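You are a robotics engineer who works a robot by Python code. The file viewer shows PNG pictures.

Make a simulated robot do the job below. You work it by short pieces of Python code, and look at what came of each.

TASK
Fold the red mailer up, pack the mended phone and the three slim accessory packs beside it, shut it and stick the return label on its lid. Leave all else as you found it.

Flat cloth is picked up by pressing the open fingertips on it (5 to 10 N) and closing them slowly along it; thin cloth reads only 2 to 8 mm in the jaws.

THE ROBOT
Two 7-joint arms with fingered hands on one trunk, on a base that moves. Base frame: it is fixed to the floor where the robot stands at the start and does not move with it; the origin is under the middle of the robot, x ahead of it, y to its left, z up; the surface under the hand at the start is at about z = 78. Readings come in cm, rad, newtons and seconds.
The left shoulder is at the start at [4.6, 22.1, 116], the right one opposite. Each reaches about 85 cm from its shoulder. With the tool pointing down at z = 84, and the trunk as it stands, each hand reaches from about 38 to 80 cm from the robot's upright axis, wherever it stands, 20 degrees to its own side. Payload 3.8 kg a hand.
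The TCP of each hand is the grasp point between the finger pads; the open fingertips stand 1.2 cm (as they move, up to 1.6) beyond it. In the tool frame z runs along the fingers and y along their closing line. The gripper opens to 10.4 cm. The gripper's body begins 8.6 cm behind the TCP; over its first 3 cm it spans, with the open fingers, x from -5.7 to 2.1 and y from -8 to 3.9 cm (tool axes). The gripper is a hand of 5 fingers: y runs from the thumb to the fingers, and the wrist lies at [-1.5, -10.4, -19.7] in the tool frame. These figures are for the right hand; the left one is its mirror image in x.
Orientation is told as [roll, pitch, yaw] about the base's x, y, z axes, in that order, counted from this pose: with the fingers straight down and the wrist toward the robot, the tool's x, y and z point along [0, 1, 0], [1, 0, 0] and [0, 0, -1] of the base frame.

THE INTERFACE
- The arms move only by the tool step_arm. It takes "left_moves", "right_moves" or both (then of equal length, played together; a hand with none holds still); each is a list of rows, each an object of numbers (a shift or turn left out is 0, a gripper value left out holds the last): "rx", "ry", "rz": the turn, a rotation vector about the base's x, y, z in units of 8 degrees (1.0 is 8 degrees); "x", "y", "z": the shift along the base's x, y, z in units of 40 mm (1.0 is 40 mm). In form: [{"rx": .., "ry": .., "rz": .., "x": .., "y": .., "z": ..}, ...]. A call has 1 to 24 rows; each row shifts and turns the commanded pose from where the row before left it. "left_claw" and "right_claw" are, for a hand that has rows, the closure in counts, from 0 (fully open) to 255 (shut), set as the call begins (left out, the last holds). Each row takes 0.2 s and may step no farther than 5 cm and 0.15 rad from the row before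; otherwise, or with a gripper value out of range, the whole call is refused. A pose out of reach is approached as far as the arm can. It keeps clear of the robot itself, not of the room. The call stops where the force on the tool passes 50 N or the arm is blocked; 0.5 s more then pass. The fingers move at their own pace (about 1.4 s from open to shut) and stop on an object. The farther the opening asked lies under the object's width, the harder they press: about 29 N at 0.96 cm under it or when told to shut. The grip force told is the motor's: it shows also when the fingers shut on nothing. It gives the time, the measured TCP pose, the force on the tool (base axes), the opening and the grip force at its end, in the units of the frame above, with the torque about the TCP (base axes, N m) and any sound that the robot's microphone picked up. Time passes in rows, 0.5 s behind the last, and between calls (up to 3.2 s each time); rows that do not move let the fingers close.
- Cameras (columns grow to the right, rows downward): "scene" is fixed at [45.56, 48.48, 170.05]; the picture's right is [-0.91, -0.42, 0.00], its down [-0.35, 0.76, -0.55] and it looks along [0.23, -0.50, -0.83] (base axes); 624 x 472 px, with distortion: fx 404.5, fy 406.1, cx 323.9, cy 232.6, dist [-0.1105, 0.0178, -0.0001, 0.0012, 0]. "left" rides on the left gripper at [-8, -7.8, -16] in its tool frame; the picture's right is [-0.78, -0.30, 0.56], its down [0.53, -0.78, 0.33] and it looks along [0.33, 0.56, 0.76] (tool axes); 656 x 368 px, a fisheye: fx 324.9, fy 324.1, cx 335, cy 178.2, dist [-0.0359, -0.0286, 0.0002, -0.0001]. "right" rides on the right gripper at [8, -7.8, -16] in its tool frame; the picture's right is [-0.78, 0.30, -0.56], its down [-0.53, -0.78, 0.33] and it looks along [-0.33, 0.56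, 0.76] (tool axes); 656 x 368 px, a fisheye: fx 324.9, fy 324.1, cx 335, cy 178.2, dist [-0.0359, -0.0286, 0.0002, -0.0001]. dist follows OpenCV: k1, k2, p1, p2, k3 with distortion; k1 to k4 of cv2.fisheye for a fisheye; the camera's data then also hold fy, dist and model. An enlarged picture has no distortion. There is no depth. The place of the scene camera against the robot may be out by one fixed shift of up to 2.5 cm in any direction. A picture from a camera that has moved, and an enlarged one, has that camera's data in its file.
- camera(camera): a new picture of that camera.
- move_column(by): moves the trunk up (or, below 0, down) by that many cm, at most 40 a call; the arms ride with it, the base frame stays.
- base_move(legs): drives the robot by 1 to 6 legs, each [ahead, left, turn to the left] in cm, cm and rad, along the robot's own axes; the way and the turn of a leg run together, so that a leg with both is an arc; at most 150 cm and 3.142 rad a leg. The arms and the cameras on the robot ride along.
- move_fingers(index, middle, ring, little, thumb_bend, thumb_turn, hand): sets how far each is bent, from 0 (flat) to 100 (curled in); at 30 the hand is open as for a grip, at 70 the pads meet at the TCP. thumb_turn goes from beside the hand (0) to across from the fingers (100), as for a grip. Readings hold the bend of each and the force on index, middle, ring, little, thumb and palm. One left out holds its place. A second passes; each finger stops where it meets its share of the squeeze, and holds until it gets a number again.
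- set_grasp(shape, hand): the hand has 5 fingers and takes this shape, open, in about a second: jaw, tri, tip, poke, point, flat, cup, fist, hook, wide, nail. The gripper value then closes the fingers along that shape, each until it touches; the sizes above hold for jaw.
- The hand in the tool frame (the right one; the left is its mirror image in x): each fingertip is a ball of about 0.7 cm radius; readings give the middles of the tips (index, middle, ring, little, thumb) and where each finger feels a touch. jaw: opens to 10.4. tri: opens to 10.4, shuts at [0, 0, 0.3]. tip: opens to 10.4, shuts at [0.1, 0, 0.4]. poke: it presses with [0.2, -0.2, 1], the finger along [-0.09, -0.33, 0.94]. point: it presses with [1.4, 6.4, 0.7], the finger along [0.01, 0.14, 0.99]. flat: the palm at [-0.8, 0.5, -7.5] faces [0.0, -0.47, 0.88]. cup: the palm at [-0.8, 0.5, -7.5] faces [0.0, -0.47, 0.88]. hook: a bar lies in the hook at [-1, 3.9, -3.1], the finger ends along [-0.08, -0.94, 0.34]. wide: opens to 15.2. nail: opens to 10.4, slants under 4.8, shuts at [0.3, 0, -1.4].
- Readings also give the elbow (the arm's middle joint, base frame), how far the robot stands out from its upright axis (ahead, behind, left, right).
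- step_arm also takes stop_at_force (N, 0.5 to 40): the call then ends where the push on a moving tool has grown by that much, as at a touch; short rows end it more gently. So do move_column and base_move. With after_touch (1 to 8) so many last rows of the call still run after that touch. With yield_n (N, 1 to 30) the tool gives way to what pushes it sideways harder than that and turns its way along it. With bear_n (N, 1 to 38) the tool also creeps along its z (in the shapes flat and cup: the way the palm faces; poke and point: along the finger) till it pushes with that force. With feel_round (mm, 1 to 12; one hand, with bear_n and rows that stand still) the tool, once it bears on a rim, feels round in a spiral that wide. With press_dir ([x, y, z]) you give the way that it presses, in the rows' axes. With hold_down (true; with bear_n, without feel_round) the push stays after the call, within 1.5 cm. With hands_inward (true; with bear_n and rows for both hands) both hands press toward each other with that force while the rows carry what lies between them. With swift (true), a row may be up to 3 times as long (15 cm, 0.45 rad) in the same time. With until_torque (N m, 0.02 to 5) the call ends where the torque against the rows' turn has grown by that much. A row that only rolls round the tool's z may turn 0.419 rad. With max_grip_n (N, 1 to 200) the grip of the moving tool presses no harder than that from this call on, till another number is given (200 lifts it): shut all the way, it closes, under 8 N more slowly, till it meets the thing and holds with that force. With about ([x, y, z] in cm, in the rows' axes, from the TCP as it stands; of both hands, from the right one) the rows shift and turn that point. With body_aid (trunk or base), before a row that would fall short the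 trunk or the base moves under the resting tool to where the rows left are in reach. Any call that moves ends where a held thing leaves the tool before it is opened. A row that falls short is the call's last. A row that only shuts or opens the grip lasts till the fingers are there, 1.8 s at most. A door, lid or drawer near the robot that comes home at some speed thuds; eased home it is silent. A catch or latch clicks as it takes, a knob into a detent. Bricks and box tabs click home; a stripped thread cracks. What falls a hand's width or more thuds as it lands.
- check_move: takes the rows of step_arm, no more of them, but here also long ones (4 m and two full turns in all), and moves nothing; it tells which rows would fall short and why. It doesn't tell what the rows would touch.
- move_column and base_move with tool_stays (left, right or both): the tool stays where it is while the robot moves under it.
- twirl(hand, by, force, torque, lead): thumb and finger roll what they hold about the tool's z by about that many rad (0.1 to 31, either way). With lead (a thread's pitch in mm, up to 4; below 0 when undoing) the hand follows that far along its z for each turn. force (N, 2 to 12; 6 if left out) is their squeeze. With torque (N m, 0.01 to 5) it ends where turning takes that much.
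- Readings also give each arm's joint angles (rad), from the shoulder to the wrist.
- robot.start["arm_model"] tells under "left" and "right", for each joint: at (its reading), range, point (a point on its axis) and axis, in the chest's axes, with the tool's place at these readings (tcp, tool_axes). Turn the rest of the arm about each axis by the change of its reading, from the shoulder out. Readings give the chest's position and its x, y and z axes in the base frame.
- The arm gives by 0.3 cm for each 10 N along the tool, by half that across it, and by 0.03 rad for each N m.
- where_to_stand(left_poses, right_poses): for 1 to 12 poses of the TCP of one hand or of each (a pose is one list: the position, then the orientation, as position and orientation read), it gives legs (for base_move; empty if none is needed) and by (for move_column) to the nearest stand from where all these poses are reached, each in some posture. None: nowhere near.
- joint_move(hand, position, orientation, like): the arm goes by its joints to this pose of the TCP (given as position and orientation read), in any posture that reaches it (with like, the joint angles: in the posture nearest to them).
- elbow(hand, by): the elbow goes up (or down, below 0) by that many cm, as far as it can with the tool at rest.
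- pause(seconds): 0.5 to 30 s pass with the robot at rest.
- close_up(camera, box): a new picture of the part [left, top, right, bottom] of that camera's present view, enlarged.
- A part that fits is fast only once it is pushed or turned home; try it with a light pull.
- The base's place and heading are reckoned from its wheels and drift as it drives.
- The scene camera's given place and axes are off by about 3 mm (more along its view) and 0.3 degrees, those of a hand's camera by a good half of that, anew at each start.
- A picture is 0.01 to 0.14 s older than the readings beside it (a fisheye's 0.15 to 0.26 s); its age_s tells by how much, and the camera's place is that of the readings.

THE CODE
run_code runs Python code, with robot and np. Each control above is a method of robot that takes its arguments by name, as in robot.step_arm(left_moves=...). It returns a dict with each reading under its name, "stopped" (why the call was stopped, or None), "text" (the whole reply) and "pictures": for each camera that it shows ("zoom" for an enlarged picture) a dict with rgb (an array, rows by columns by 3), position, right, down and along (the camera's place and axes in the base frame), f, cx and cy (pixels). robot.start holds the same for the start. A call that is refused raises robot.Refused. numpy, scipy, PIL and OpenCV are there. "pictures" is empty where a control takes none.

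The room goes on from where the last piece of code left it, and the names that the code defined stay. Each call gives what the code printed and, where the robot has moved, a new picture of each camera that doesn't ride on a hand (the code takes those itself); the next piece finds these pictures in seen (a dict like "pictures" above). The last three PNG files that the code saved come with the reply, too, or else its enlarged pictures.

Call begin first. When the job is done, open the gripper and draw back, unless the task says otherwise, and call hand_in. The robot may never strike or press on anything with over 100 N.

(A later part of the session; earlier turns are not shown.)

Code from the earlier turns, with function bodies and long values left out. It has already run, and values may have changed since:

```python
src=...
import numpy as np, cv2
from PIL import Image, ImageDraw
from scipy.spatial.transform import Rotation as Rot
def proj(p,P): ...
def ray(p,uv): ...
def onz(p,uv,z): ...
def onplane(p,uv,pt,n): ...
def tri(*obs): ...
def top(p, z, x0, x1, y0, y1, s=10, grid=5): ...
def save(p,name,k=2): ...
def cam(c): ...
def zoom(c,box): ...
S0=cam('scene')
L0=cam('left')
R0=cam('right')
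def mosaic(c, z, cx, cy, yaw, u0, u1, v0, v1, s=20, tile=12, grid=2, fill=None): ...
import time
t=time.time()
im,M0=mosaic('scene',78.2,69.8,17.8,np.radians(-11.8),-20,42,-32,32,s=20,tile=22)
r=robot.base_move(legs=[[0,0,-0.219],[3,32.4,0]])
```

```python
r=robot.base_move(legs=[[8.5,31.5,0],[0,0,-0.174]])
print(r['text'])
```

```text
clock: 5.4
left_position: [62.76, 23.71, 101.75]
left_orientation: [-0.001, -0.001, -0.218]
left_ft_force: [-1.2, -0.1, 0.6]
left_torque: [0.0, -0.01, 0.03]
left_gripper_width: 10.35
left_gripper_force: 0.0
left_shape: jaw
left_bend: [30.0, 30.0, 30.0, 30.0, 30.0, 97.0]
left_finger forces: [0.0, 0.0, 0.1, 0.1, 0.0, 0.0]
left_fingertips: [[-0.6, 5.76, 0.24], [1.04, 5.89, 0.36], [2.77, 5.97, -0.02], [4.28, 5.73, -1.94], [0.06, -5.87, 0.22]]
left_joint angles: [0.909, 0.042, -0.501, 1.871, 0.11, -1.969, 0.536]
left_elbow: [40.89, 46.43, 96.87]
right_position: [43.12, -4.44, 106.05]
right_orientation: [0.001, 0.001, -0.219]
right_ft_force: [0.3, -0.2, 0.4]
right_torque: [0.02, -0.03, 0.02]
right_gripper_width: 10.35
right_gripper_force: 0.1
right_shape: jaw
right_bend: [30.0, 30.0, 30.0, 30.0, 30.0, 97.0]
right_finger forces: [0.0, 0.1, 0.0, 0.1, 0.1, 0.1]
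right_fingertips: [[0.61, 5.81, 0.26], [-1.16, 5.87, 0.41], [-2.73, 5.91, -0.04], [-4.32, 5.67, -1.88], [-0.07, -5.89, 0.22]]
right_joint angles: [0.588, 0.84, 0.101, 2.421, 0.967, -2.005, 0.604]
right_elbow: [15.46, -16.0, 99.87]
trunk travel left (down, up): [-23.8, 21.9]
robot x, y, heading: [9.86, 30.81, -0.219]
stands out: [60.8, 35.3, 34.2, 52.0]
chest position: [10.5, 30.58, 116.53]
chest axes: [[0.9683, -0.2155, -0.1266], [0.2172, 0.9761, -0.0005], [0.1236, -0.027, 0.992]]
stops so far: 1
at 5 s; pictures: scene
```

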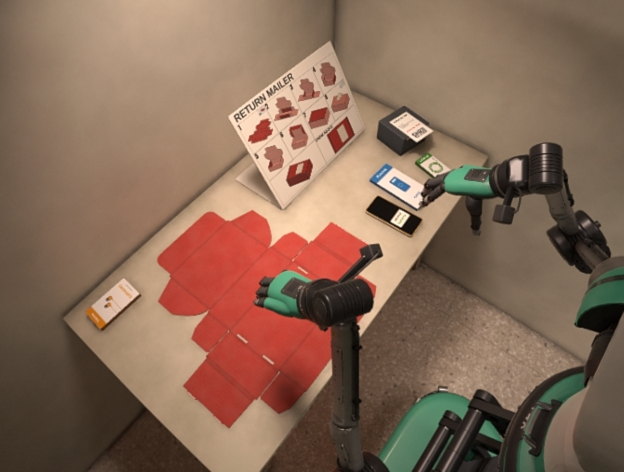

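```python
src2=r'''
np.set_printoptions(precision=2,suppress=True,linewidth=160)
YAW=-0.215; ORG=np.array([70.5,17.8,78.0])
def Rz(a): return Rot.from_euler('z',a,degrees=True).as_matrix()
def Ry(a): return Rot.from_euler('y',a,degrees=True).as_matrix()
def Rx(a): return Rot.from_euler('x',a,degrees=True).as_matrix()
RW=Rz(np.degrees(YAW))
D0=np.array([[0,1,0],[1,0,0],[0,0,-1.]]).T
def w2b(p): return np.asarray(p,float)@RW.T+ORG
def b2w(p): return (np.asarray(p,float)-ORG)@RW
ST={}
def upd(r):
    ST.update({k:v for k,v in r.items() if k!='pictures'}); return r
HN={'L':'left','R':'right'}
def pose(h):
    n=HN[h]; R=Rot.from_euler('xyz',ST[n+'_orientation']).as_matrix()@D0
    return b2w(ST[n+'_position']),RW.T@R
def rpy(R): return Rot.from_matrix(R@D0.T).as_euler('xyz',degrees=True)
def O(roll=0,pitch=0,yaw=0): return Rz(yaw)@Ry(pitch)@Rx(roll)@D0
def tips(h):
    p,R=pose(h); return np.array(ST[HN[h]+'_fingertips'])@R.T+p
def force(h): return np.array(ST[HN[h]+'_ft_force'])@RW
def extra(r):
    out=[]
    for l in r['text'].split('\n'):
        if l.startswith(('left_position','left_orient','left_ft','left_torque','left_grip','left_shape','left_bend','left_finger f','left_fingertips','left_joint','left_elbow','right_position','right_orient','right_ft','right_torque','right_grip','right_shape','right_bend','right_finger f','right_fingertips','right_joint','right_elbow','clock','trunk travel','robot x','stands out','chest ','stops so far','at ')): continue
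        out.append(l)
    return ' | '.join(out)
def show(hs='LR',t=False):
    for h in hs:
        n=HN[h];p,R=pose(h)
        print(h,'p',p,'rpy',rpy(R).round(1),'F',force(h).round(1),'w',ST[n+'_gripper_width'],'ff',ST[n+'_finger forces'],'q',np.round(ST[n+'_joint angles'],2),'elb',b2w(ST[n+'_elbow']).round(0))
        if t: print('  bend',ST[n+'_bend'],'tips',tips(h).round(2).tolist())
def do(name,**k):
    r=upd(getattr(robot,name)(**k)); e=extra(r)
    if e: print('['+name+']',e)
    return r
def mkrow(dp,dR):
    d=RW@dp/4.; v=RW@Rot.from_matrix(dR).as_rotvec()/np.radians(8)
    return dict(x=float(d[0]),y=float(d[1]),z=float(d[2]),rx=float(v[0]),ry=float(v[1]),rz=float(v[2]))
def interp(a,b,n):
    v=Rot.from_matrix(b[1]@a[1].T).as_rotvec()
    return [(a[0]+(b[0]-a[0])*i/n,Rot.from_rotvec(v*i/n).as_matrix()@a[1]) for i in range(1,n+1)]
def nsteps(a,b,st,an):
    return max(1,int(np.ceil(np.linalg.norm(b[0]-a[0])/st-1e-6)),int(np.ceil(np.degrees(Rot.from_matrix(b[1]@a[1].T).magnitude())/an-1e-6)))
def plan(L=None,R=None,st=3.,an=7.,start=None):
    W={h:w for h,w in (('L',L),('R',R)) if w is not None}
    cur={h:(start[h] if start and h in start else pose(h)) for h in W}
    for h in W:
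        w=W[h]
        if isinstance(w,tuple): w=[w]
        o=[];last=cur[h]
        for p,Rm in w:
            last=(last[0] if p is None else np.asarray(p,float),last[1] if Rm is None else Rm);o.append(last)
        W[h]=o
    n=max(len(w) for w in W.values())
    for h in W: W[h]=W[h]+[W[h][-1]]*(n-len(W[h]))
    rows={h:[] for h in W}
    for i in range(n):
        m=max(nsteps(cur[h],W[h][i],st,an) for h in W)
        for h in W:
            for q in interp(cur[h],W[h][i],m):
                rows[h].append(mkrow(q[0]-cur[h][0],q[1]@cur[h][1].T));cur[h]=q
    return rows,cur
def go(L=None,R=None,st=3.,an=7.,settle=0,start=None,**k):
    rows,end=plan(L,R,st,an,start)
    for h in rows: rows[h]+= [dict(x=0.)]*settle
    n=len(next(iter(rows.values())))
    for i in range(0,n,24):
        r=do('step_arm',**{HN[h]+'_moves':rows[h][i:i+24] for h in rows},**k)
        if r['stopped']: break
    for h in rows:
        p,Rm=pose(h);e=np.linalg.norm(p-end[h][0]);a=np.degrees(Rot.from_matrix(Rm@end[h][1].T).magnitude())
        if e>0.5 or a>2: print('  off',h,(p-end[h][0]),round(a,1),'deg')
    return r
def rel(h,d,**k):
    return go(**{h:(pose(h)[0]+np.asarray(d,float),None)},**k)
def chk(L=None,R=None,st=1e3,an=1e3,start=None):
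    rows,end=plan(L,R,st,an,start)
    r=robot.check_move(**{HN[h]+'_moves':rows[h][:24] for h in rows}); return extra(r)
def claw(h,v,n=1,**k):
    return do('step_arm',**{HN[h]+'_moves':[dict(x=0.)]*n,HN[h]+'_claw':v},**k)
def shape(h,s): return do('set_grasp',shape=s,hand=HN[h])
def fing(h,**k): return do('move_fingers',hand=HN[h],**k)
SC={'R':np.eye(3),'t':np.zeros(3)}
def toW(p,c):
    q=dict(p); pos=b2w(p['position']); M=np.array([p['right'],p['down'],p['along']])@RW
    if c=='scene': pos=SC['R']@pos+SC['t']; M=M@SC['R'].T
    q['position']=pos;q['right'],q['down'],q['along']=M; return q
def cam(c): return toW(robot.camera(camera=c)['pictures'][c],c)
def zoom(c,box): return toW(robot.close_up(camera=c,box=[int(round(b)) for b in box])['pictures']['zoom'],c)
def zoomat(c,P,half):
    b=cam(c); uv=proj(b,P); d=np.linalg.norm(np.asarray(P)-b['position']); hw=b['f']*half/d
    hh,ww=b['rgb'].shape[:2]; hv=hw*hh/ww
    x0=np.clip(uv[0]-hw,0,max(0,ww-2*hw));y0=np.clip(uv[1]-hv,0,max(0,hh-2*hv))
    return zoom(c,[x0,y0,min(ww,x0+2*hw),min(hh,y0+2*hv)])
'''
open('h2.py','w').write(src2); exec(src2)
upd(r); show(t=True)
p=cam('right');pp,RR=pose('R');print(RR.T@(p['position']-pp),RR.T@p['along'])
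for s in ['nail','tip','poke','point','flat','hook','fist','tri','wide','cup']:
    shape('R',s);print(s,ST['right_bend'],ST['right_fingertips'],ST['right_gripper_width'])
shape('R','nail')
for v in (100,150,200,255):
    claw('R',v);print(v,ST['right_bend'],ST['right_fingertips'],ST['right_gripper_width'])
    if v==150: save(zoomat('scene',pose('R')[0]+[0,0,5],14),'a.png',1.5); save(cam('right'),'b.png')
save(cam('left'),'c.png')
```

```text
L p [-8.82  4.12 23.75] rpy [-0.1 -0.1 -0.2] F [-1.2 -0.4  0.6] w 10.35 ff [0.0, 0.0, 0.1, 0.1, 0.0, 0.0] q [ 0.91  0.04 -0.5   1.87  0.11 -1.97  0.54] elb [-35.  22.  19.]
  bend [30.0, 30.0, 30.0, 30.0, 30.0, 97.0] tips [[-3.06, 3.51, 23.52], [-2.93, 5.14, 23.39], [-2.84, 6.87, 23.77], [-3.08, 8.39, 25.69], [-14.69, 4.2, 23.52]]
R p [-22.   -27.57  28.05] rpy [ 0.1  0.1 -0.2] F [ 0.3 -0.1  0.4] w 10.35 ff [0.0, 0.1, 0.0, 0.1, 0.1, 0.1] q [ 0.59  0.84  0.1   2.42  0.97 -2.    0.6 ] elb [-47. -45.  22.]
  bend [30.0, 30.0, 30.0, 30.0, 30.0, 97.0] tips [[-16.19, -26.98, 27.78], [-16.14, -28.75, 27.63], [-16.11, -30.32, 28.08], [-16.35, -31.91, 29.92], [-27.9, -27.62, 27.84]]
[  8.03  -7.87 -15.97] [-0.34  0.56  0.76]
nail [31.0, 92.0, 93.0, 93.0, 30.0, 97.0] [[0.05, 5.84, 0.34], [-0.92, -0.31, -4.53], [-2.48, -0.64, -5.17], [-3.66, -0.88, -5.71], [-0.07, -5.89, 0.22]] 10.34
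tip [30.0, 93.0, 95.0, 96.0, 30.0, 97.0] [[0.03, 5.82, 0.21], [-0.87, -0.47, -4.72], [-2.5, -0.76, -5.42], [-3.73, -0.83, -6.09], [-0.03, -6.0, 0.23]] 10.41
poke [68.0, 91.0, 92.0, 93.0, 100.0, 96.0] [[0.26, 0.55, 0.48], [-0.94, -0.29, -4.43], [-2.51, -0.76, -4.78], [-3.79, -0.85, -5.73], [1.0, 0.15, -3.97]] 0.0
point [26.0, 98.0, 97.0, 97.0, 100.0, 62.0] [[1.39, 6.17, 0.08], [-1.03, -0.68, -5.46], [-2.55, -1.05, -5.62], [-3.71, -1.1, -6.16], [1.9, 3.21, -2.63]] 0.0
flat [3.0, 5.0, 4.0, 13.0, 33.0, 23.0] [[1.04, 8.99, -1.81], [-1.14, 9.91, -1.2], [-3.36, 9.29, -1.93], [-5.6, 6.76, -2.85], [4.1, 5.64, -4.73]] 0.0
hook [57.0, 48.0, 56.0, 61.0, 76.0, 13.0] [[0.73, 3.47, -1.52], [-1.05, 3.95, -0.83], [-2.88, 3.3, -1.51], [-4.72, 2.63, -2.8], [4.78, 5.05, -4.29]] 3.99
fist [98.0, 98.0, 96.0, 96.0, 90.0, 62.0] [[0.59, -0.63, -5.64], [-0.95, -0.64, -5.46], [-2.49, -1.0, -5.7], [-3.76, -1.04, -6.11], [2.21, 2.24, -2.0]] 0.0
tri [33.0, 33.0, 96.0, 97.0, 34.0, 97.0] [[0.79, 5.46, 0.31], [-0.95, 5.42, 0.38], [-2.48, -0.8, -5.7], [-3.58, -0.91, -6.23], [0.14, -5.72, 0.23]] 9.52
wide [14.0, 16.0, 17.0, 12.0, 0.0, 100.0] [[0.63, 8.16, -1.26], [-1.1, 8.27, -1.16], [-2.79, 7.85, -1.48], [-4.58, 7.1, -2.99], [0.13, -8.27, -1.37]] 14.93
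cup [0.0, 0.0, 0.0, 0.0, 34.0, 26.0] [[1.86, 10.0, -2.78], [-0.99, 11.03, -2.41], [-3.81, 9.87, -2.62], [-6.08, 7.66, -3.84], [5.99, 3.41, -3.26]] 5.97
[step_arm] left_mean force: [-0.07, -0.03, 0.05] | right_mean force: [-0.13, 0.13, 0.19] | right joints allow a turn about the tool's z of: [0.524, -3.665]
100 [50.0, 93.0, 95.0, 97.0, 40.0, 100.0] [[-0.02, 3.56, -0.35], [-0.92, -0.43, -4.76], [-2.49, -0.77, -5.62], [-3.67, -0.88, -6.17], [0.11, -3.67, -0.28]] 6.32
[step_arm] left_mean force: [0.19, 0.09, 0.03] | right_mean force: [0.37, 0.11, 0.03] | right joints allow a turn about the tool's z of: [0.524, -3.665]
150 [63.0, 93.0, 95.0, 96.0, 40.0, 100.0] [[0.17, 2.88, -1.43], [-0.92, -0.43, -4.76], [-2.43, -0.72, -5.5], [-3.67, -0.88, -6.17], [0.14, -2.98, -1.5]] 4.32
[step_arm] left_mean force: [0.1, 0.03, 0.13] | right_mean force: [-0.06, 0.09, -0.01] | right joints allow a turn about the tool's z of: [0.524, -3.665]
200 [72.0, 93.0, 95.0, 96.0, 50.0, 100.0] [[0.18, 1.79, -1.43], [-0.92, -0.43, -4.76], [-2.43, -0.72, -5.5], [-3.65, -0.77, -6.06], [0.15, -1.93, -1.48]] 2.24
[step_arm] left_mean force: [0.03, -0.22, 0.13] | right_mean force: [0.11, -0.13, -0.16] | right joints allow a turn about the tool's z of: [0.524, -3.665]
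255 [76.0, 93.0, 95.0, 96.0, 51.0, 100.0] [[0.43, 0.46, -1.34], [-0.92, -0.43, -4.76], [-2.43, -0.72, -5.5], [-3.65, -0.77, -6.06], [0.24, -0.67, -1.45]] 0.0
at 23 s; pictures: scene, a.png, b.png, c.png
```

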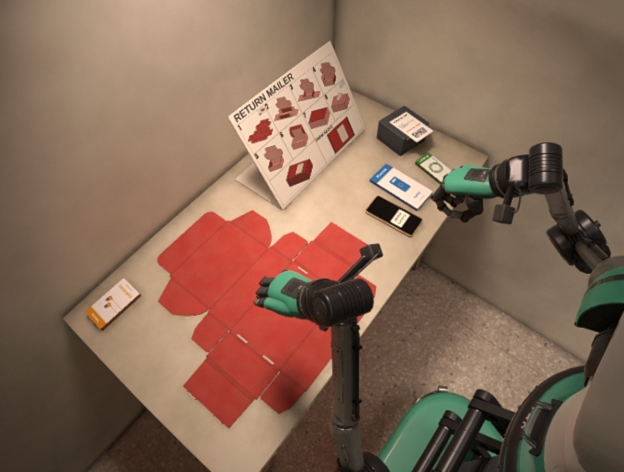

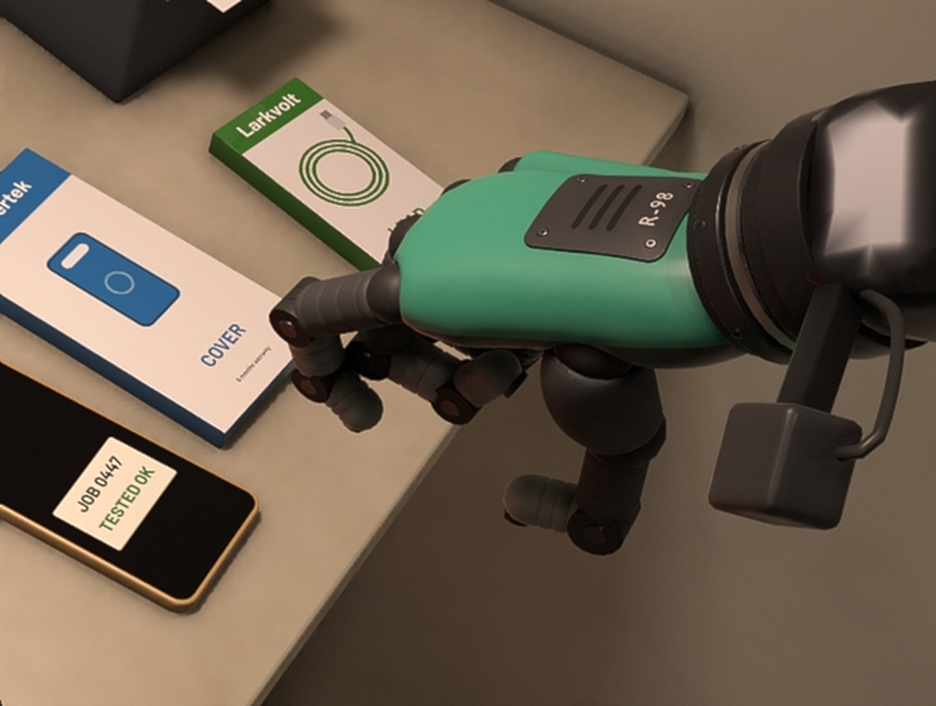

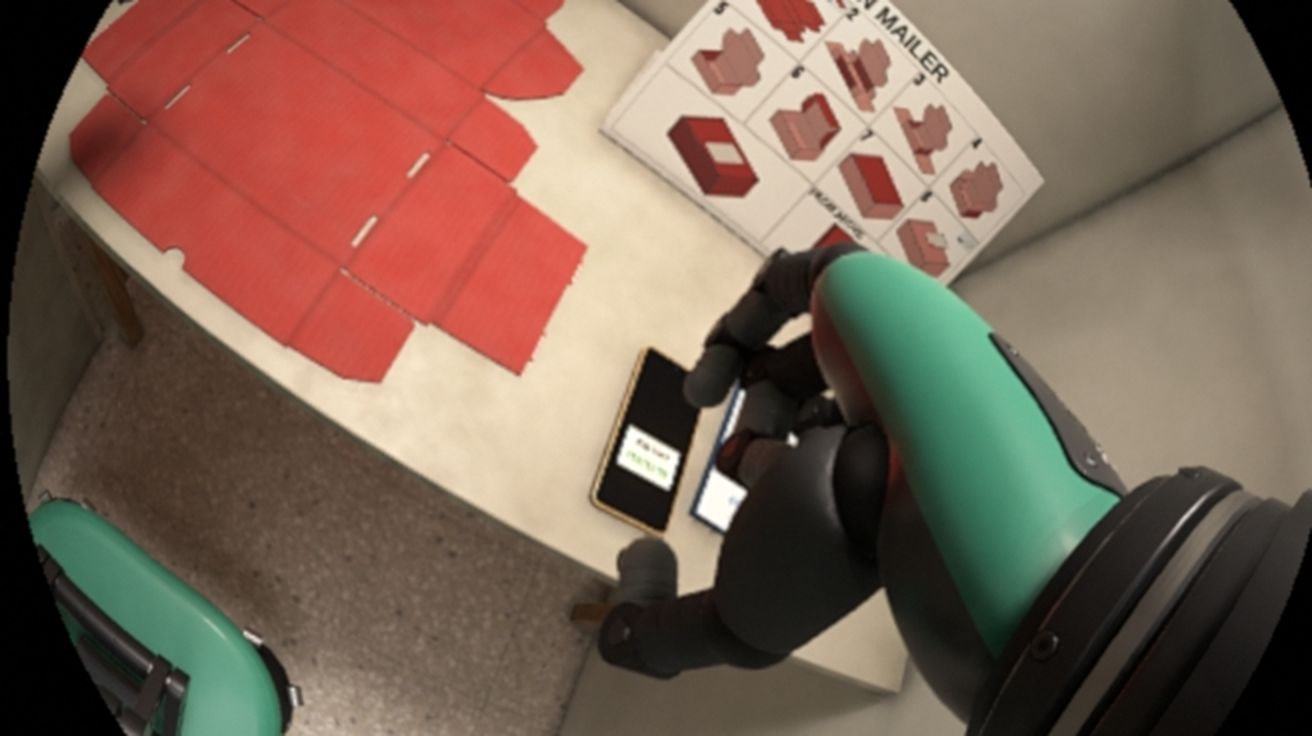

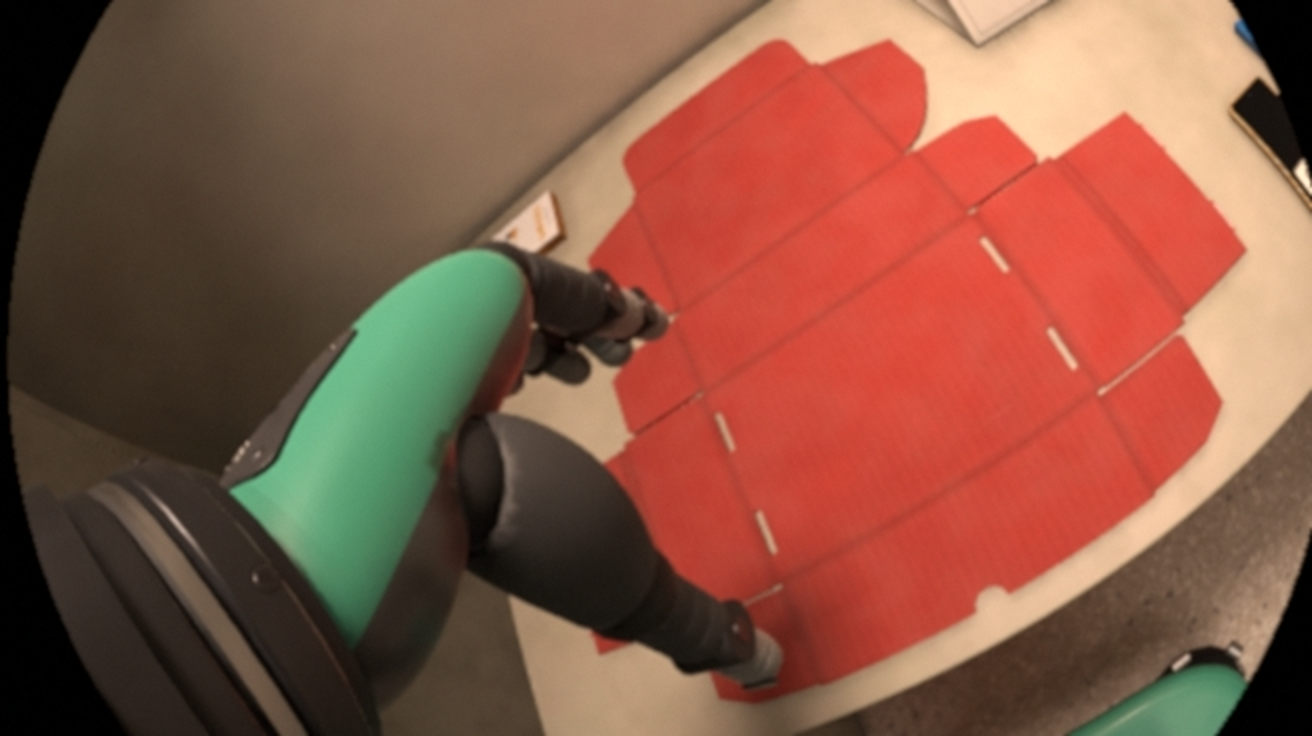

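```python
shape('L','poke')
go(L=([-3,5,4],O(0,0,0)));show('L',True)
def touch(h,d,f=3,st=0.15,**k):
    return go(**{h:(pose(h)[0]+np.asarray(d,float),None)},st=st,stop_at_force=f,**k)
go(L=([-3,5,2.3],O(0,0,0)))
touch('L',[0,0,-2.5],3,0.12);show('L',True)
r=do('pause',seconds=1);show('L',True)
rel('L',[0,0,3])
go(L=([-13,25,4],O(0,0,0)));go(L=([-13,25,2.3],O(0,0,0)))
touch('L',[0,0,-2.5],3,0.12);show('L',True)
r=do('pause',seconds=1);show('L',True)
print(r['text'])
save(cam('left'),'a.png')
rel('L',[0,0,3])
```

```text
[step_arm] left joints allow a turn about the tool's z of: [1.92, -1.571]
L p [-3.25  5.09  4.08] rpy [-0.1  0.1 -0.2] F [0.6 0.1 0.7] w 0.01 ff [0.1, 0.0, 0.0, 0.0, 0.0, 0.1] q [ 0.75  0.23 -0.71  1.55  0.17 -1.39  0.69] elb [-38.  27.  16.]
  bend [71.0, 93.0, 95.0, 96.0, 100.0, 100.0] tips [[-3.19, 4.93, 3.72], [-3.52, 5.96, 8.72], [-3.91, 7.64, 9.53], [-4.07, 8.89, 10.14], [-3.59, 4.48, 8.09]]
[step_arm] left joints allow a turn about the tool's z of: [1.92, -1.571]
[step_arm] left_touch: [[-0.53, 0.32, 1.07], -, -, -, -] | left joints allow a turn about the tool's z of: [1.745, -1.571] | stopped in row 10 (left hand): the force on the tool changed by as much as was asked; the commanded pose now lies on the row's line, as far along as the tool got
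  off L [0.28 0.01 1.59] 0.1 deg
L p [-2.72  5.    1.4 ] rpy [-0.1 -0.1 -0.2] F [-1.   0.3  1.2] w 0.01 ff [1.3, 0.0, 0.0, 0.0, 0.0, 0.0] q [ 0.74  0.22 -0.72  1.49  0.14 -1.32  0.7 ] elb [-39.  26.  15.]
  bend [71.0, 93.0, 95.0, 96.0, 100.0, 100.0] tips [[-2.73, 4.83, 1.09], [-3.0, 5.87, 6.04], [-3.39, 7.55, 6.85], [-3.56, 8.8, 7.46], [-3.07, 4.39, 5.41]]
[pause] left_mean force: [0.16, -0.03, 1.31] | left_touch: [[-0.45, 0.26, 1.03], -, -, -, -] | right_mean force: [-0.1, 0.16, 0.22]
L p [-2.72  5.    1.4 ] rpy [-0.1 -0.1 -0.2] F [0.3 0.6 1.6] w 0.01 ff [1.3, 0.1, 0.0, 0.0, 0.0, 0.0] q [ 0.74  0.22 -0.72  1.49  0.14 -1.32  0.7 ] elb [-39.  26.  15.]
  bend [71.0, 93.0, 95.0, 96.0, 100.0, 100.0] tips [[-2.73, 4.83, 1.09], [-3.0, 5.87, 6.04], [-3.39, 7.55, 6.85], [-3.56, 8.8, 7.46], [-3.07, 4.39, 5.41]]
[step_arm] left joints allow a turn about the tool's z of: [1.92, -1.571]
[step_arm] left joints allow a turn about the tool's z of: [2.443, -1.571] | the left forearm leant on something, up to 28 N | stopped in row 5 (left hand): the arm was blocked (forearm on something outside); the commanded pose is now the measured one
  off L [  6.6  -13.23   0.43] 0.5 deg
[step_arm] left joints allow a turn about the tool's z of: [2.618, -1.571] | the left forearm leant on something, up to 28 N | stopped in row 2 (left hand): the arm was blocked (forearm on something outside); the commanded pose is now the measured one
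  off L [  6.47 -13.37   2.34] 0.4 deg
[step_arm] left joints allow a turn about the tool's z of: [2.443, -2.269] | the left forearm leant on something, up to 10 N
L p [-6.61 11.82  2.01] rpy [-0.2 -0.3 -0.2] F [-0.2 -0.4  0.1] w 0.01 ff [0.0, 0.1, 0.1, 0.1, 0.1, 0.0] q [ 0.57  0.42 -0.61  1.76  0.22 -1.35  0.65] elb [-43.  32.  14.]
  bend [71.0, 93.0, 95.0, 96.0, 100.0, 100.0] tips [[-6.57, 11.64, 1.72], [-6.92, 12.7, 6.64], [-7.31, 14.39, 7.45], [-7.48, 15.64, 8.05], [-6.98, 11.22, 6.02]]
[pause] left_mean force: [-0.29, -0.05, 0.14] | right_mean force: [-0.34, 0.01, -0.08] | the left forearm leant on something, up to 4 N
L p [-6.6  11.81  2.  ] rpy [-0.3 -0.3 -0.1] F [-0.2 -0.7  0.3] w 0.01 ff [0.0, 0.1, 0.0, 0.1, 0.0, 0.0] q [ 0.57  0.41 -0.61  1.76  0.22 -1.34  0.65] elb [-43.  32.  14.]
  bend [71.0, 93.0, 95.0, 96.0, 100.0, 100.0] tips [[-6.56, 11.63, 1.71], [-6.91, 12.7, 6.63], [-7.3, 14.39, 7.43], [-7.47, 15.64, 8.03], [-6.97, 11.22, 6.01]]
clock: 39.8
left_position: [66.57, 30.75, 80.0]
left_orientation: [-0.006, -0.006, -0.217]
left_ft_force: [-0.3, -0.6, 0.3]
left_mean force: [-0.29, -0.05, 0.14]
left_torque: [-0.02, -0.02, -0.03]
left_gripper_width: 0.01
left_gripper_force: 0.0
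left_shape: poke
left_bend: [71.0, 93.0, 95.0, 96.0, 100.0, 100.0]
left_finger forces: [0.0, 0.1, 0.0, 0.1, 0.0, 0.0]
left_fingertips: [[-0.18, 0.04, 0.29], [0.86, -0.28, -4.64], [2.54, -0.67, -5.45], [3.79, -0.84, -6.06], [-0.62, -0.34, -4.01]]
left_joint angles: [0.572, 0.414, -0.611, 1.756, 0.216, -1.344, 0.651]
left_elbow: [35.23, 58.15, 92.31]
right_position: [42.98, -4.52, 105.97]
right_orientation: [0.001, 0.001, -0.219]
right_ft_force: [0.0, -0.4, -0.6]
right_mean force: [-0.34, 0.01, -0.08]
right_torque: [0.02, 0.01, 0.0]
right_gripper_width: 0.0
right_gripper_force: 28.9
right_shape: nail
right_bend: [77.0, 100.0, 100.0, 100.0, 52.0, 100.0]
right_finger forces: [0.1, 0.1, 0.0, 0.0, 0.0, 0.1]
right_fingertips: [[0.43, 0.31, -1.43], [-0.89, -0.32, -5.77], [-2.47, -0.42, -6.43], [-3.73, -0.62, -7.0], [0.2, -0.6, -1.49]]
right_joint angles: [0.59, 0.841, 0.101, 2.421, 0.969, -2.007, 0.604]
right_elbow: [15.87, -15.64, 100.4]
the left forearm leant on something, up to 4 N
trunk travel left (down, up): [-23.7, 21.9]
robot x, y, heading: [9.85, 30.81, -0.219]
stands out: [59.7, 35.3, 39.8, 52.0]
chest position: [10.42, 30.66, 116.59]
chest axes: [[0.9684, -0.2145, -0.1269], [0.2163, 0.9763, 0.0002], [0.1238, -0.0276, 0.9919]]
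stops so far: 3
[step_arm] left joints allow a turn about the tool's z of: [2.618, -1.571] | the left forearm leant on something, up to 6 N
at 41 s; pictures: scene, a.png
```

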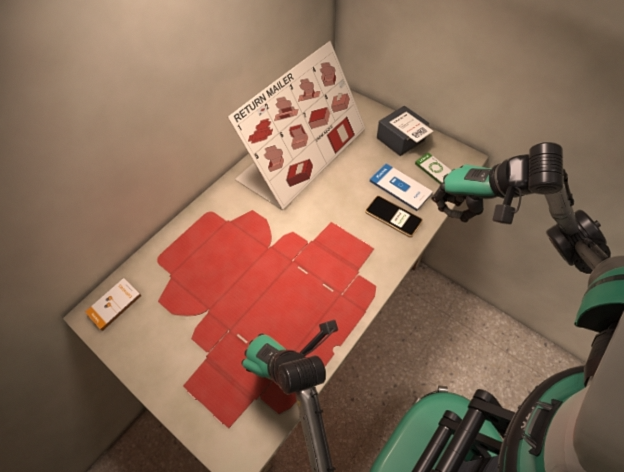

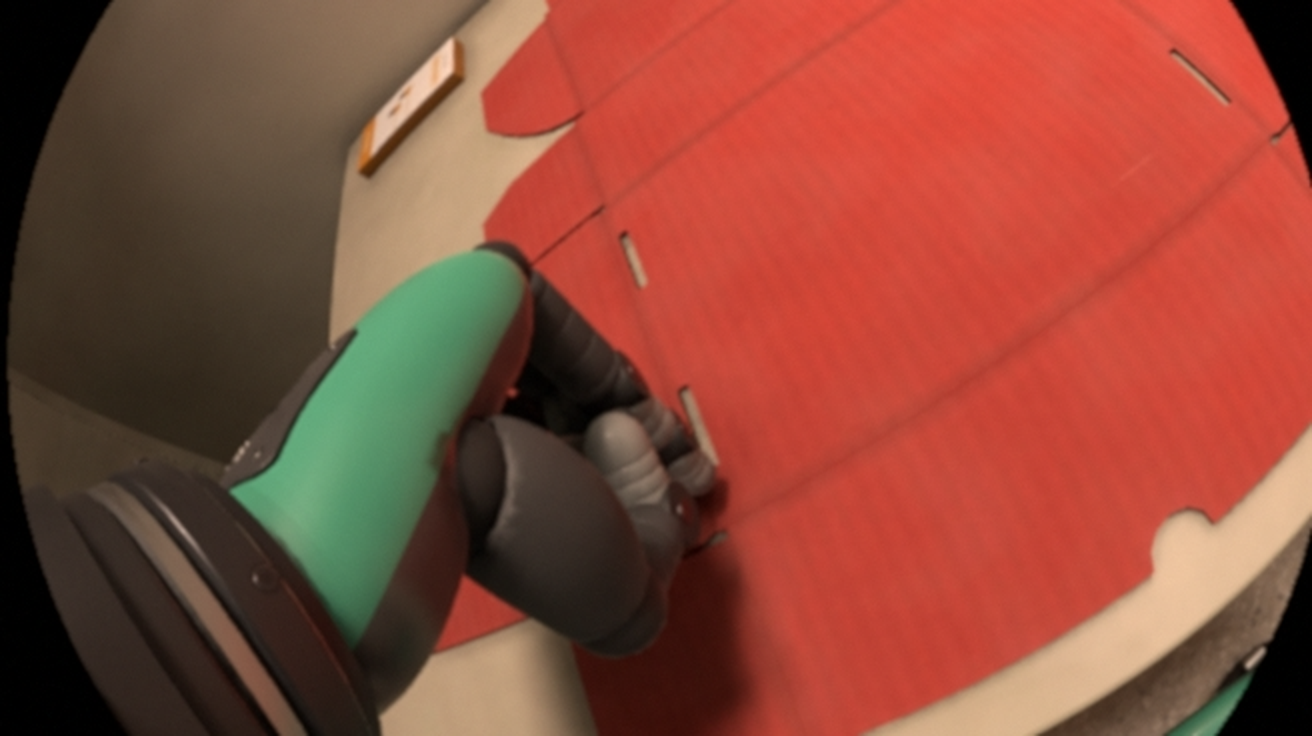

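```python
class Halt(Exception): pass
def extra(r):
    out=[]
    for l in r['text'].split('\n'):
        if l.startswith(('left_position','left_orient','left_ft','left_torque','left_grip','left_shape','left_bend','left_finger f','left_fingertips','left_joint','left_elbow','right_position','right_orient','right_ft','right_torque','right_grip','right_shape','right_bend','right_finger f','right_fingertips','right_joint','right_elbow','clock','trunk travel','robot x','stands out','chest ','stops so far','at ','left joints allow','right joints allow')): continue
        if 'mean force' in l and np.linalg.norm(eval(l.split(':')[1]))<0.7: continue
        out.append(l.replace('; the commanded pose now lies on the row\'s line, as far along as the tool got',''))
    return ' | '.join(out)
def do(name,ok=False,**k):
    r=upd(getattr(robot,name)(**k)); e=extra(r)
    if e: print('['+name+']',e)
    s=r['stopped']
    if 'leant on' in r['text'] or (s and not ok and 'as much as was asked' not in s):
        show(); raise Halt(str(s))
    return r
S=cam('scene')
for uv in [(88,469),(110,442),(141,410)]: print('wall foot',onz(S,uv,-78))
for uv in [(65,319),(208,470),(488,158),(360,90)]: print('table',onz(S,uv,0))
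save(zoom('scene',[0,280,260,472]),'a.png',1.5)
go(L=([-3,4,12],O(0,0,0)));show()
```

```text
wall foot [ 44.09  76.64 -78.  ]
wall foot [ 44.95  64.41 -78.  ]
wall foot [ 44.44  48.06 -78.  ]
table [42.13 35.81  0.  ]
table [-10.12  36.42   0.  ]
table [-18.82 -78.12   0.  ]
table [ 32.53 -81.2    0.  ]
L p [-2.58  4.08 12.19] rpy [-0.1  0.  -0.2] F [-0.6  0.2 -0.3] w 0.01 ff [0.1, 0.0, 0.1, 0.0, 0.0, 0.0] q [ 0.89  0.2  -0.68  1.6   0.23 -1.57  0.68] elb [-35.  25.  19.]
R p [-22.18 -27.73  28.04] rpy [ 0.1  0.1 -0.2] F [ 0.3 -0.5 -0.4] w 0.0 ff [0.0, 0.1, 0.0, 0.0, 0.0, 0.0] q [ 0.59  0.84  0.1   2.42  0.97 -2.01  0.61] elb [-46. -45.  22.]
at 45 s; pictures: scene, a.png
```

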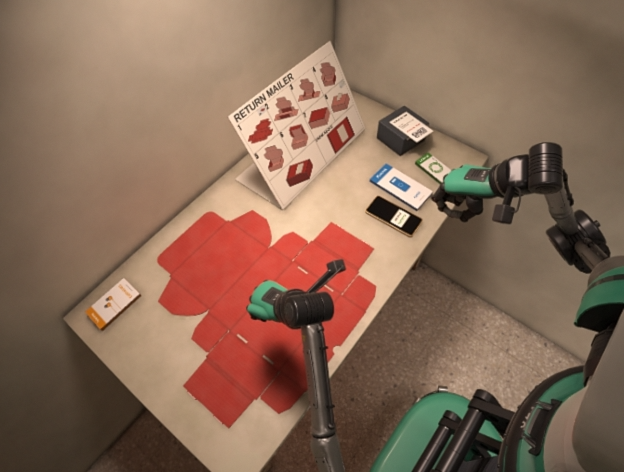

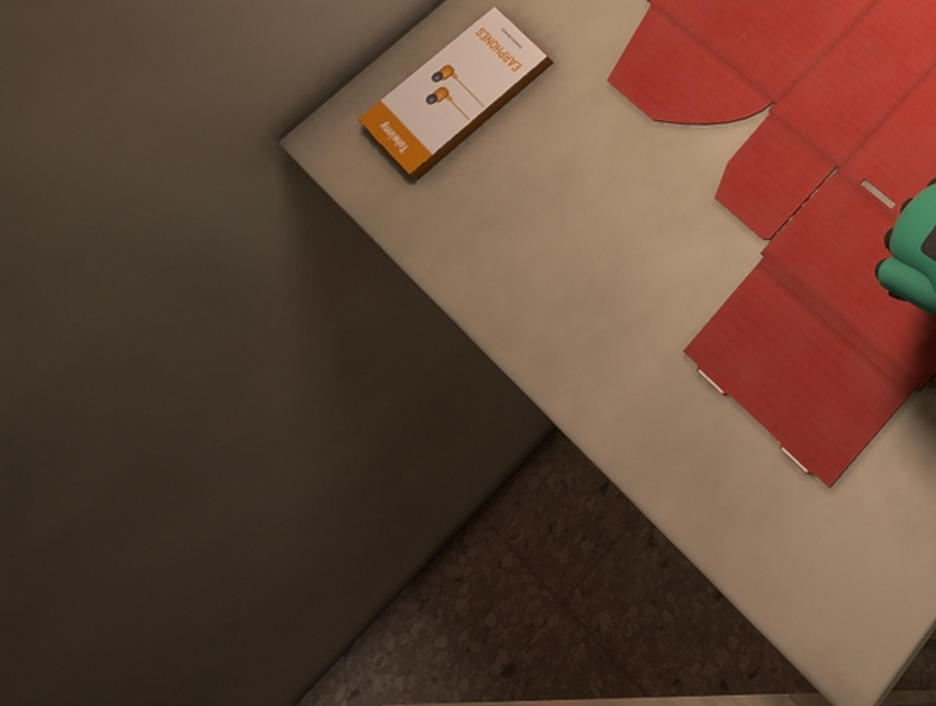

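```python
go(L=([-6,-2,22],O(0,0,0)));show('L')
save(cam('left'),'a.png')
print(chk(L=([-6,-2,22],O(0,0,70))))
go(L=([-6,-2,22],O(0,0,35)));show('L')
go(L=([-6,-2,22],O(0,0,70)));show('L')
Lp=cam('left');save(Lp,'b.png');print(Lp['position'],Lp['along'])
save(zoom('scene',[60,420,300,472]),'c.png',1.5)
```

```text
L p [-6.01 -1.8  21.88] rpy [-0.2 -0.1 -0.1] F [0.1 0.8 0. ] w 0.01 ff [0.0, 0.1, 0.1, 0.0, 0.0, 0.0] q [ 1.22  0.2  -0.92  1.65  0.48 -1.76  0.94] elb [-30.  25.  26.]
every row is in reach | left fingertips at the last pose, as now bent (base frame): [[64.2, 17.0, 99.7], [63.2, 17.2, 104.7], [61.5, 17.8, 105.5], [60.4, 18.3, 106.1], [64.3, 16.4, 104.1]]
L p [-6.08 -2.06 22.09] rpy [ 0.1 -0.1 35.3] F [ 0.4 -1.   0.3] w 0.01 ff [0.0, 0.0, 0.1, 0.0, 0.0, 0.0] q [ 1.52  0.12 -1.24  1.43  0.66 -1.96  1.64] elb [-28.  22.  34.]
L p [-6.01 -2.07 21.74] rpy [ 0.   0.  69.9] F [ 0.2 -0.5  0.1] w 0.01 ff [0.0, 0.0, 0.1, 0.0, 0.0, 0.1] q [ 1.78 -0.08 -1.58  1.02  1.14 -2.02  2.19] elb [-29.  16.  41.]
[ -0.93 -11.96  37.84] [-0.12  0.63 -0.76]
at 53 s; pictures: scene, a.png, b.png, c.png
```

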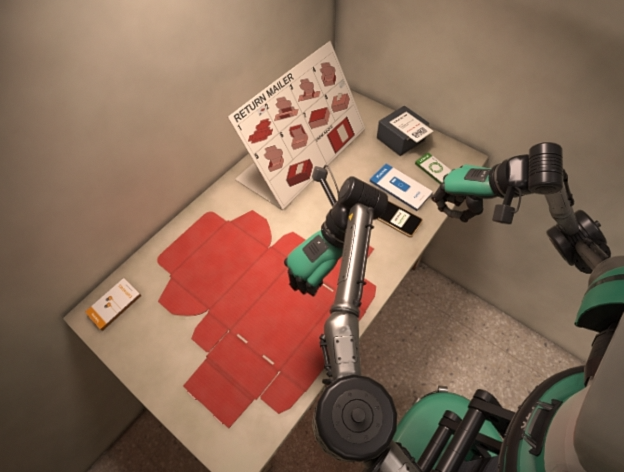

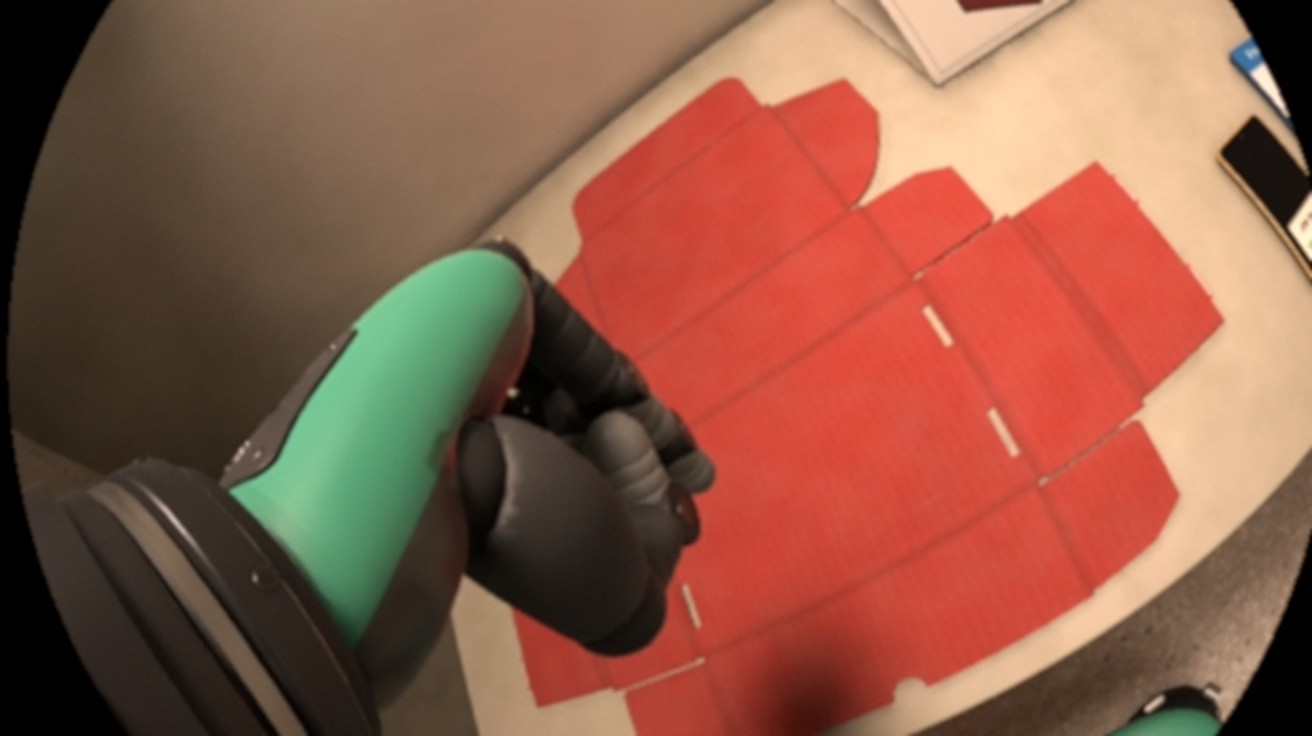

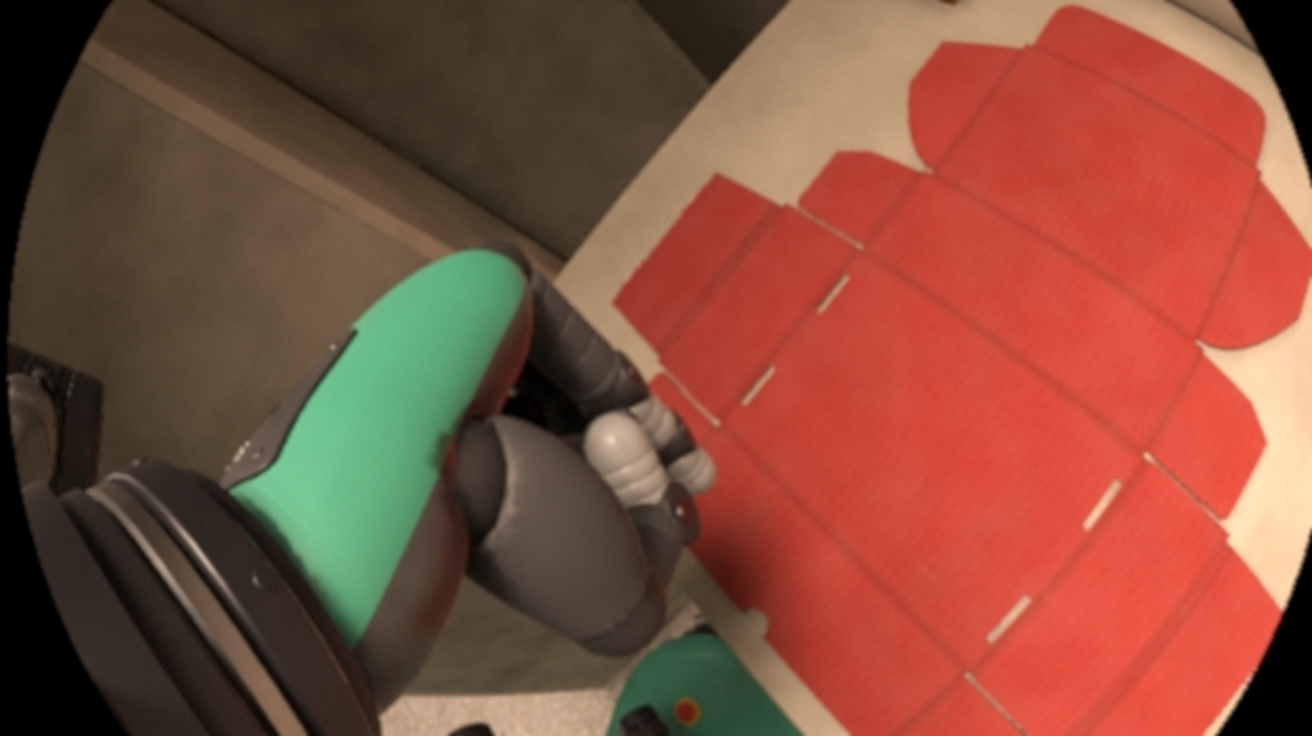

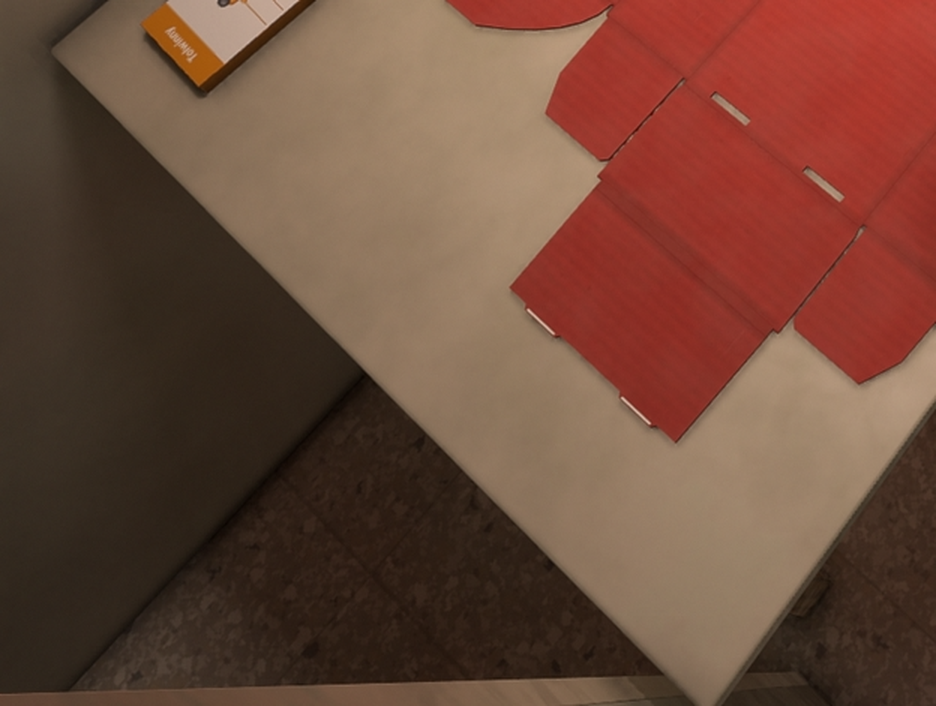

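```python
Z=zoom('scene',[60,420,300,472])
def bear(p,uv):
    o,d=ray(p,uv); return o[:2],d[:2]/np.linalg.norm(d[:2])
def x2(a,b):
    t=np.linalg.solve(np.array([a[1],-b[1]]).T,b[0]-a[0]); return a[0]+t[0]*a[1]
sb=bear(Z,(400/1.5,685/1.5)); print(sb, bear(Z,(750/1.5,674/1.5)))
for uv in [(85,60),(400,240),(95,38),(440,245),(190,10),(540,245)]:
    b=bear(Lp,np.array(uv)/2); print(uv,b[1],x2(sb,b))
for uv in [(420,695),(600,690)]: print(onz(Lp,np.array(uv)/2,-78))
print(onz(Z,(800/1.5,674/1.5),-78),onz(Z,(830/1.5,704/1.5),-78))
im=top(Lp,0.2,-20,42,-32,32,16,2);im.save('a.png')
go(L=([-6,-2,22],O(0,0,0)));show('L')
Lq=cam('left');top(Lq,0.2,-20,42,-32,32,16,2).save('b.png')
```

```text
(array([-30.91,  24.65]), array([0.79, 0.61])) (array([-30.91,  24.65]), array([0.8, 0.6]))
(85, 60) [-0.25  0.97] [-13.87  37.83]
(400, 240) [-0.25  0.97] [-13.91  37.8 ]
(95, 38) [-0.22  0.98] [-12.36  39.  ]
(440, 245) [-0.23  0.97] [-12.78  38.67]
(190, 10) [-0.12  0.99] [-7.47 42.78]
(540, 245) [-0.14  0.99] [-8.45 42.02]
[-146.71   76.1   -78.  ]
[-84.98  38.23 -78.  ]
[-13.13  37.86 -78.  ] [-17.15  37.92 -78.  ]
L p [-5.93 -2.03 22.19] rpy [-0.1 -0.3 -0.2] F [-0.6  0.1  0.5] w 0.01 ff [0.0, 0.1, 0.0, 0.1, 0.0, 0.0] q [ 1.84  0.38 -1.63  1.64  1.08 -1.37  1.32] elb [-30.  30.  42.]
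at 59 s; pictures: scene, a.png, b.png
```

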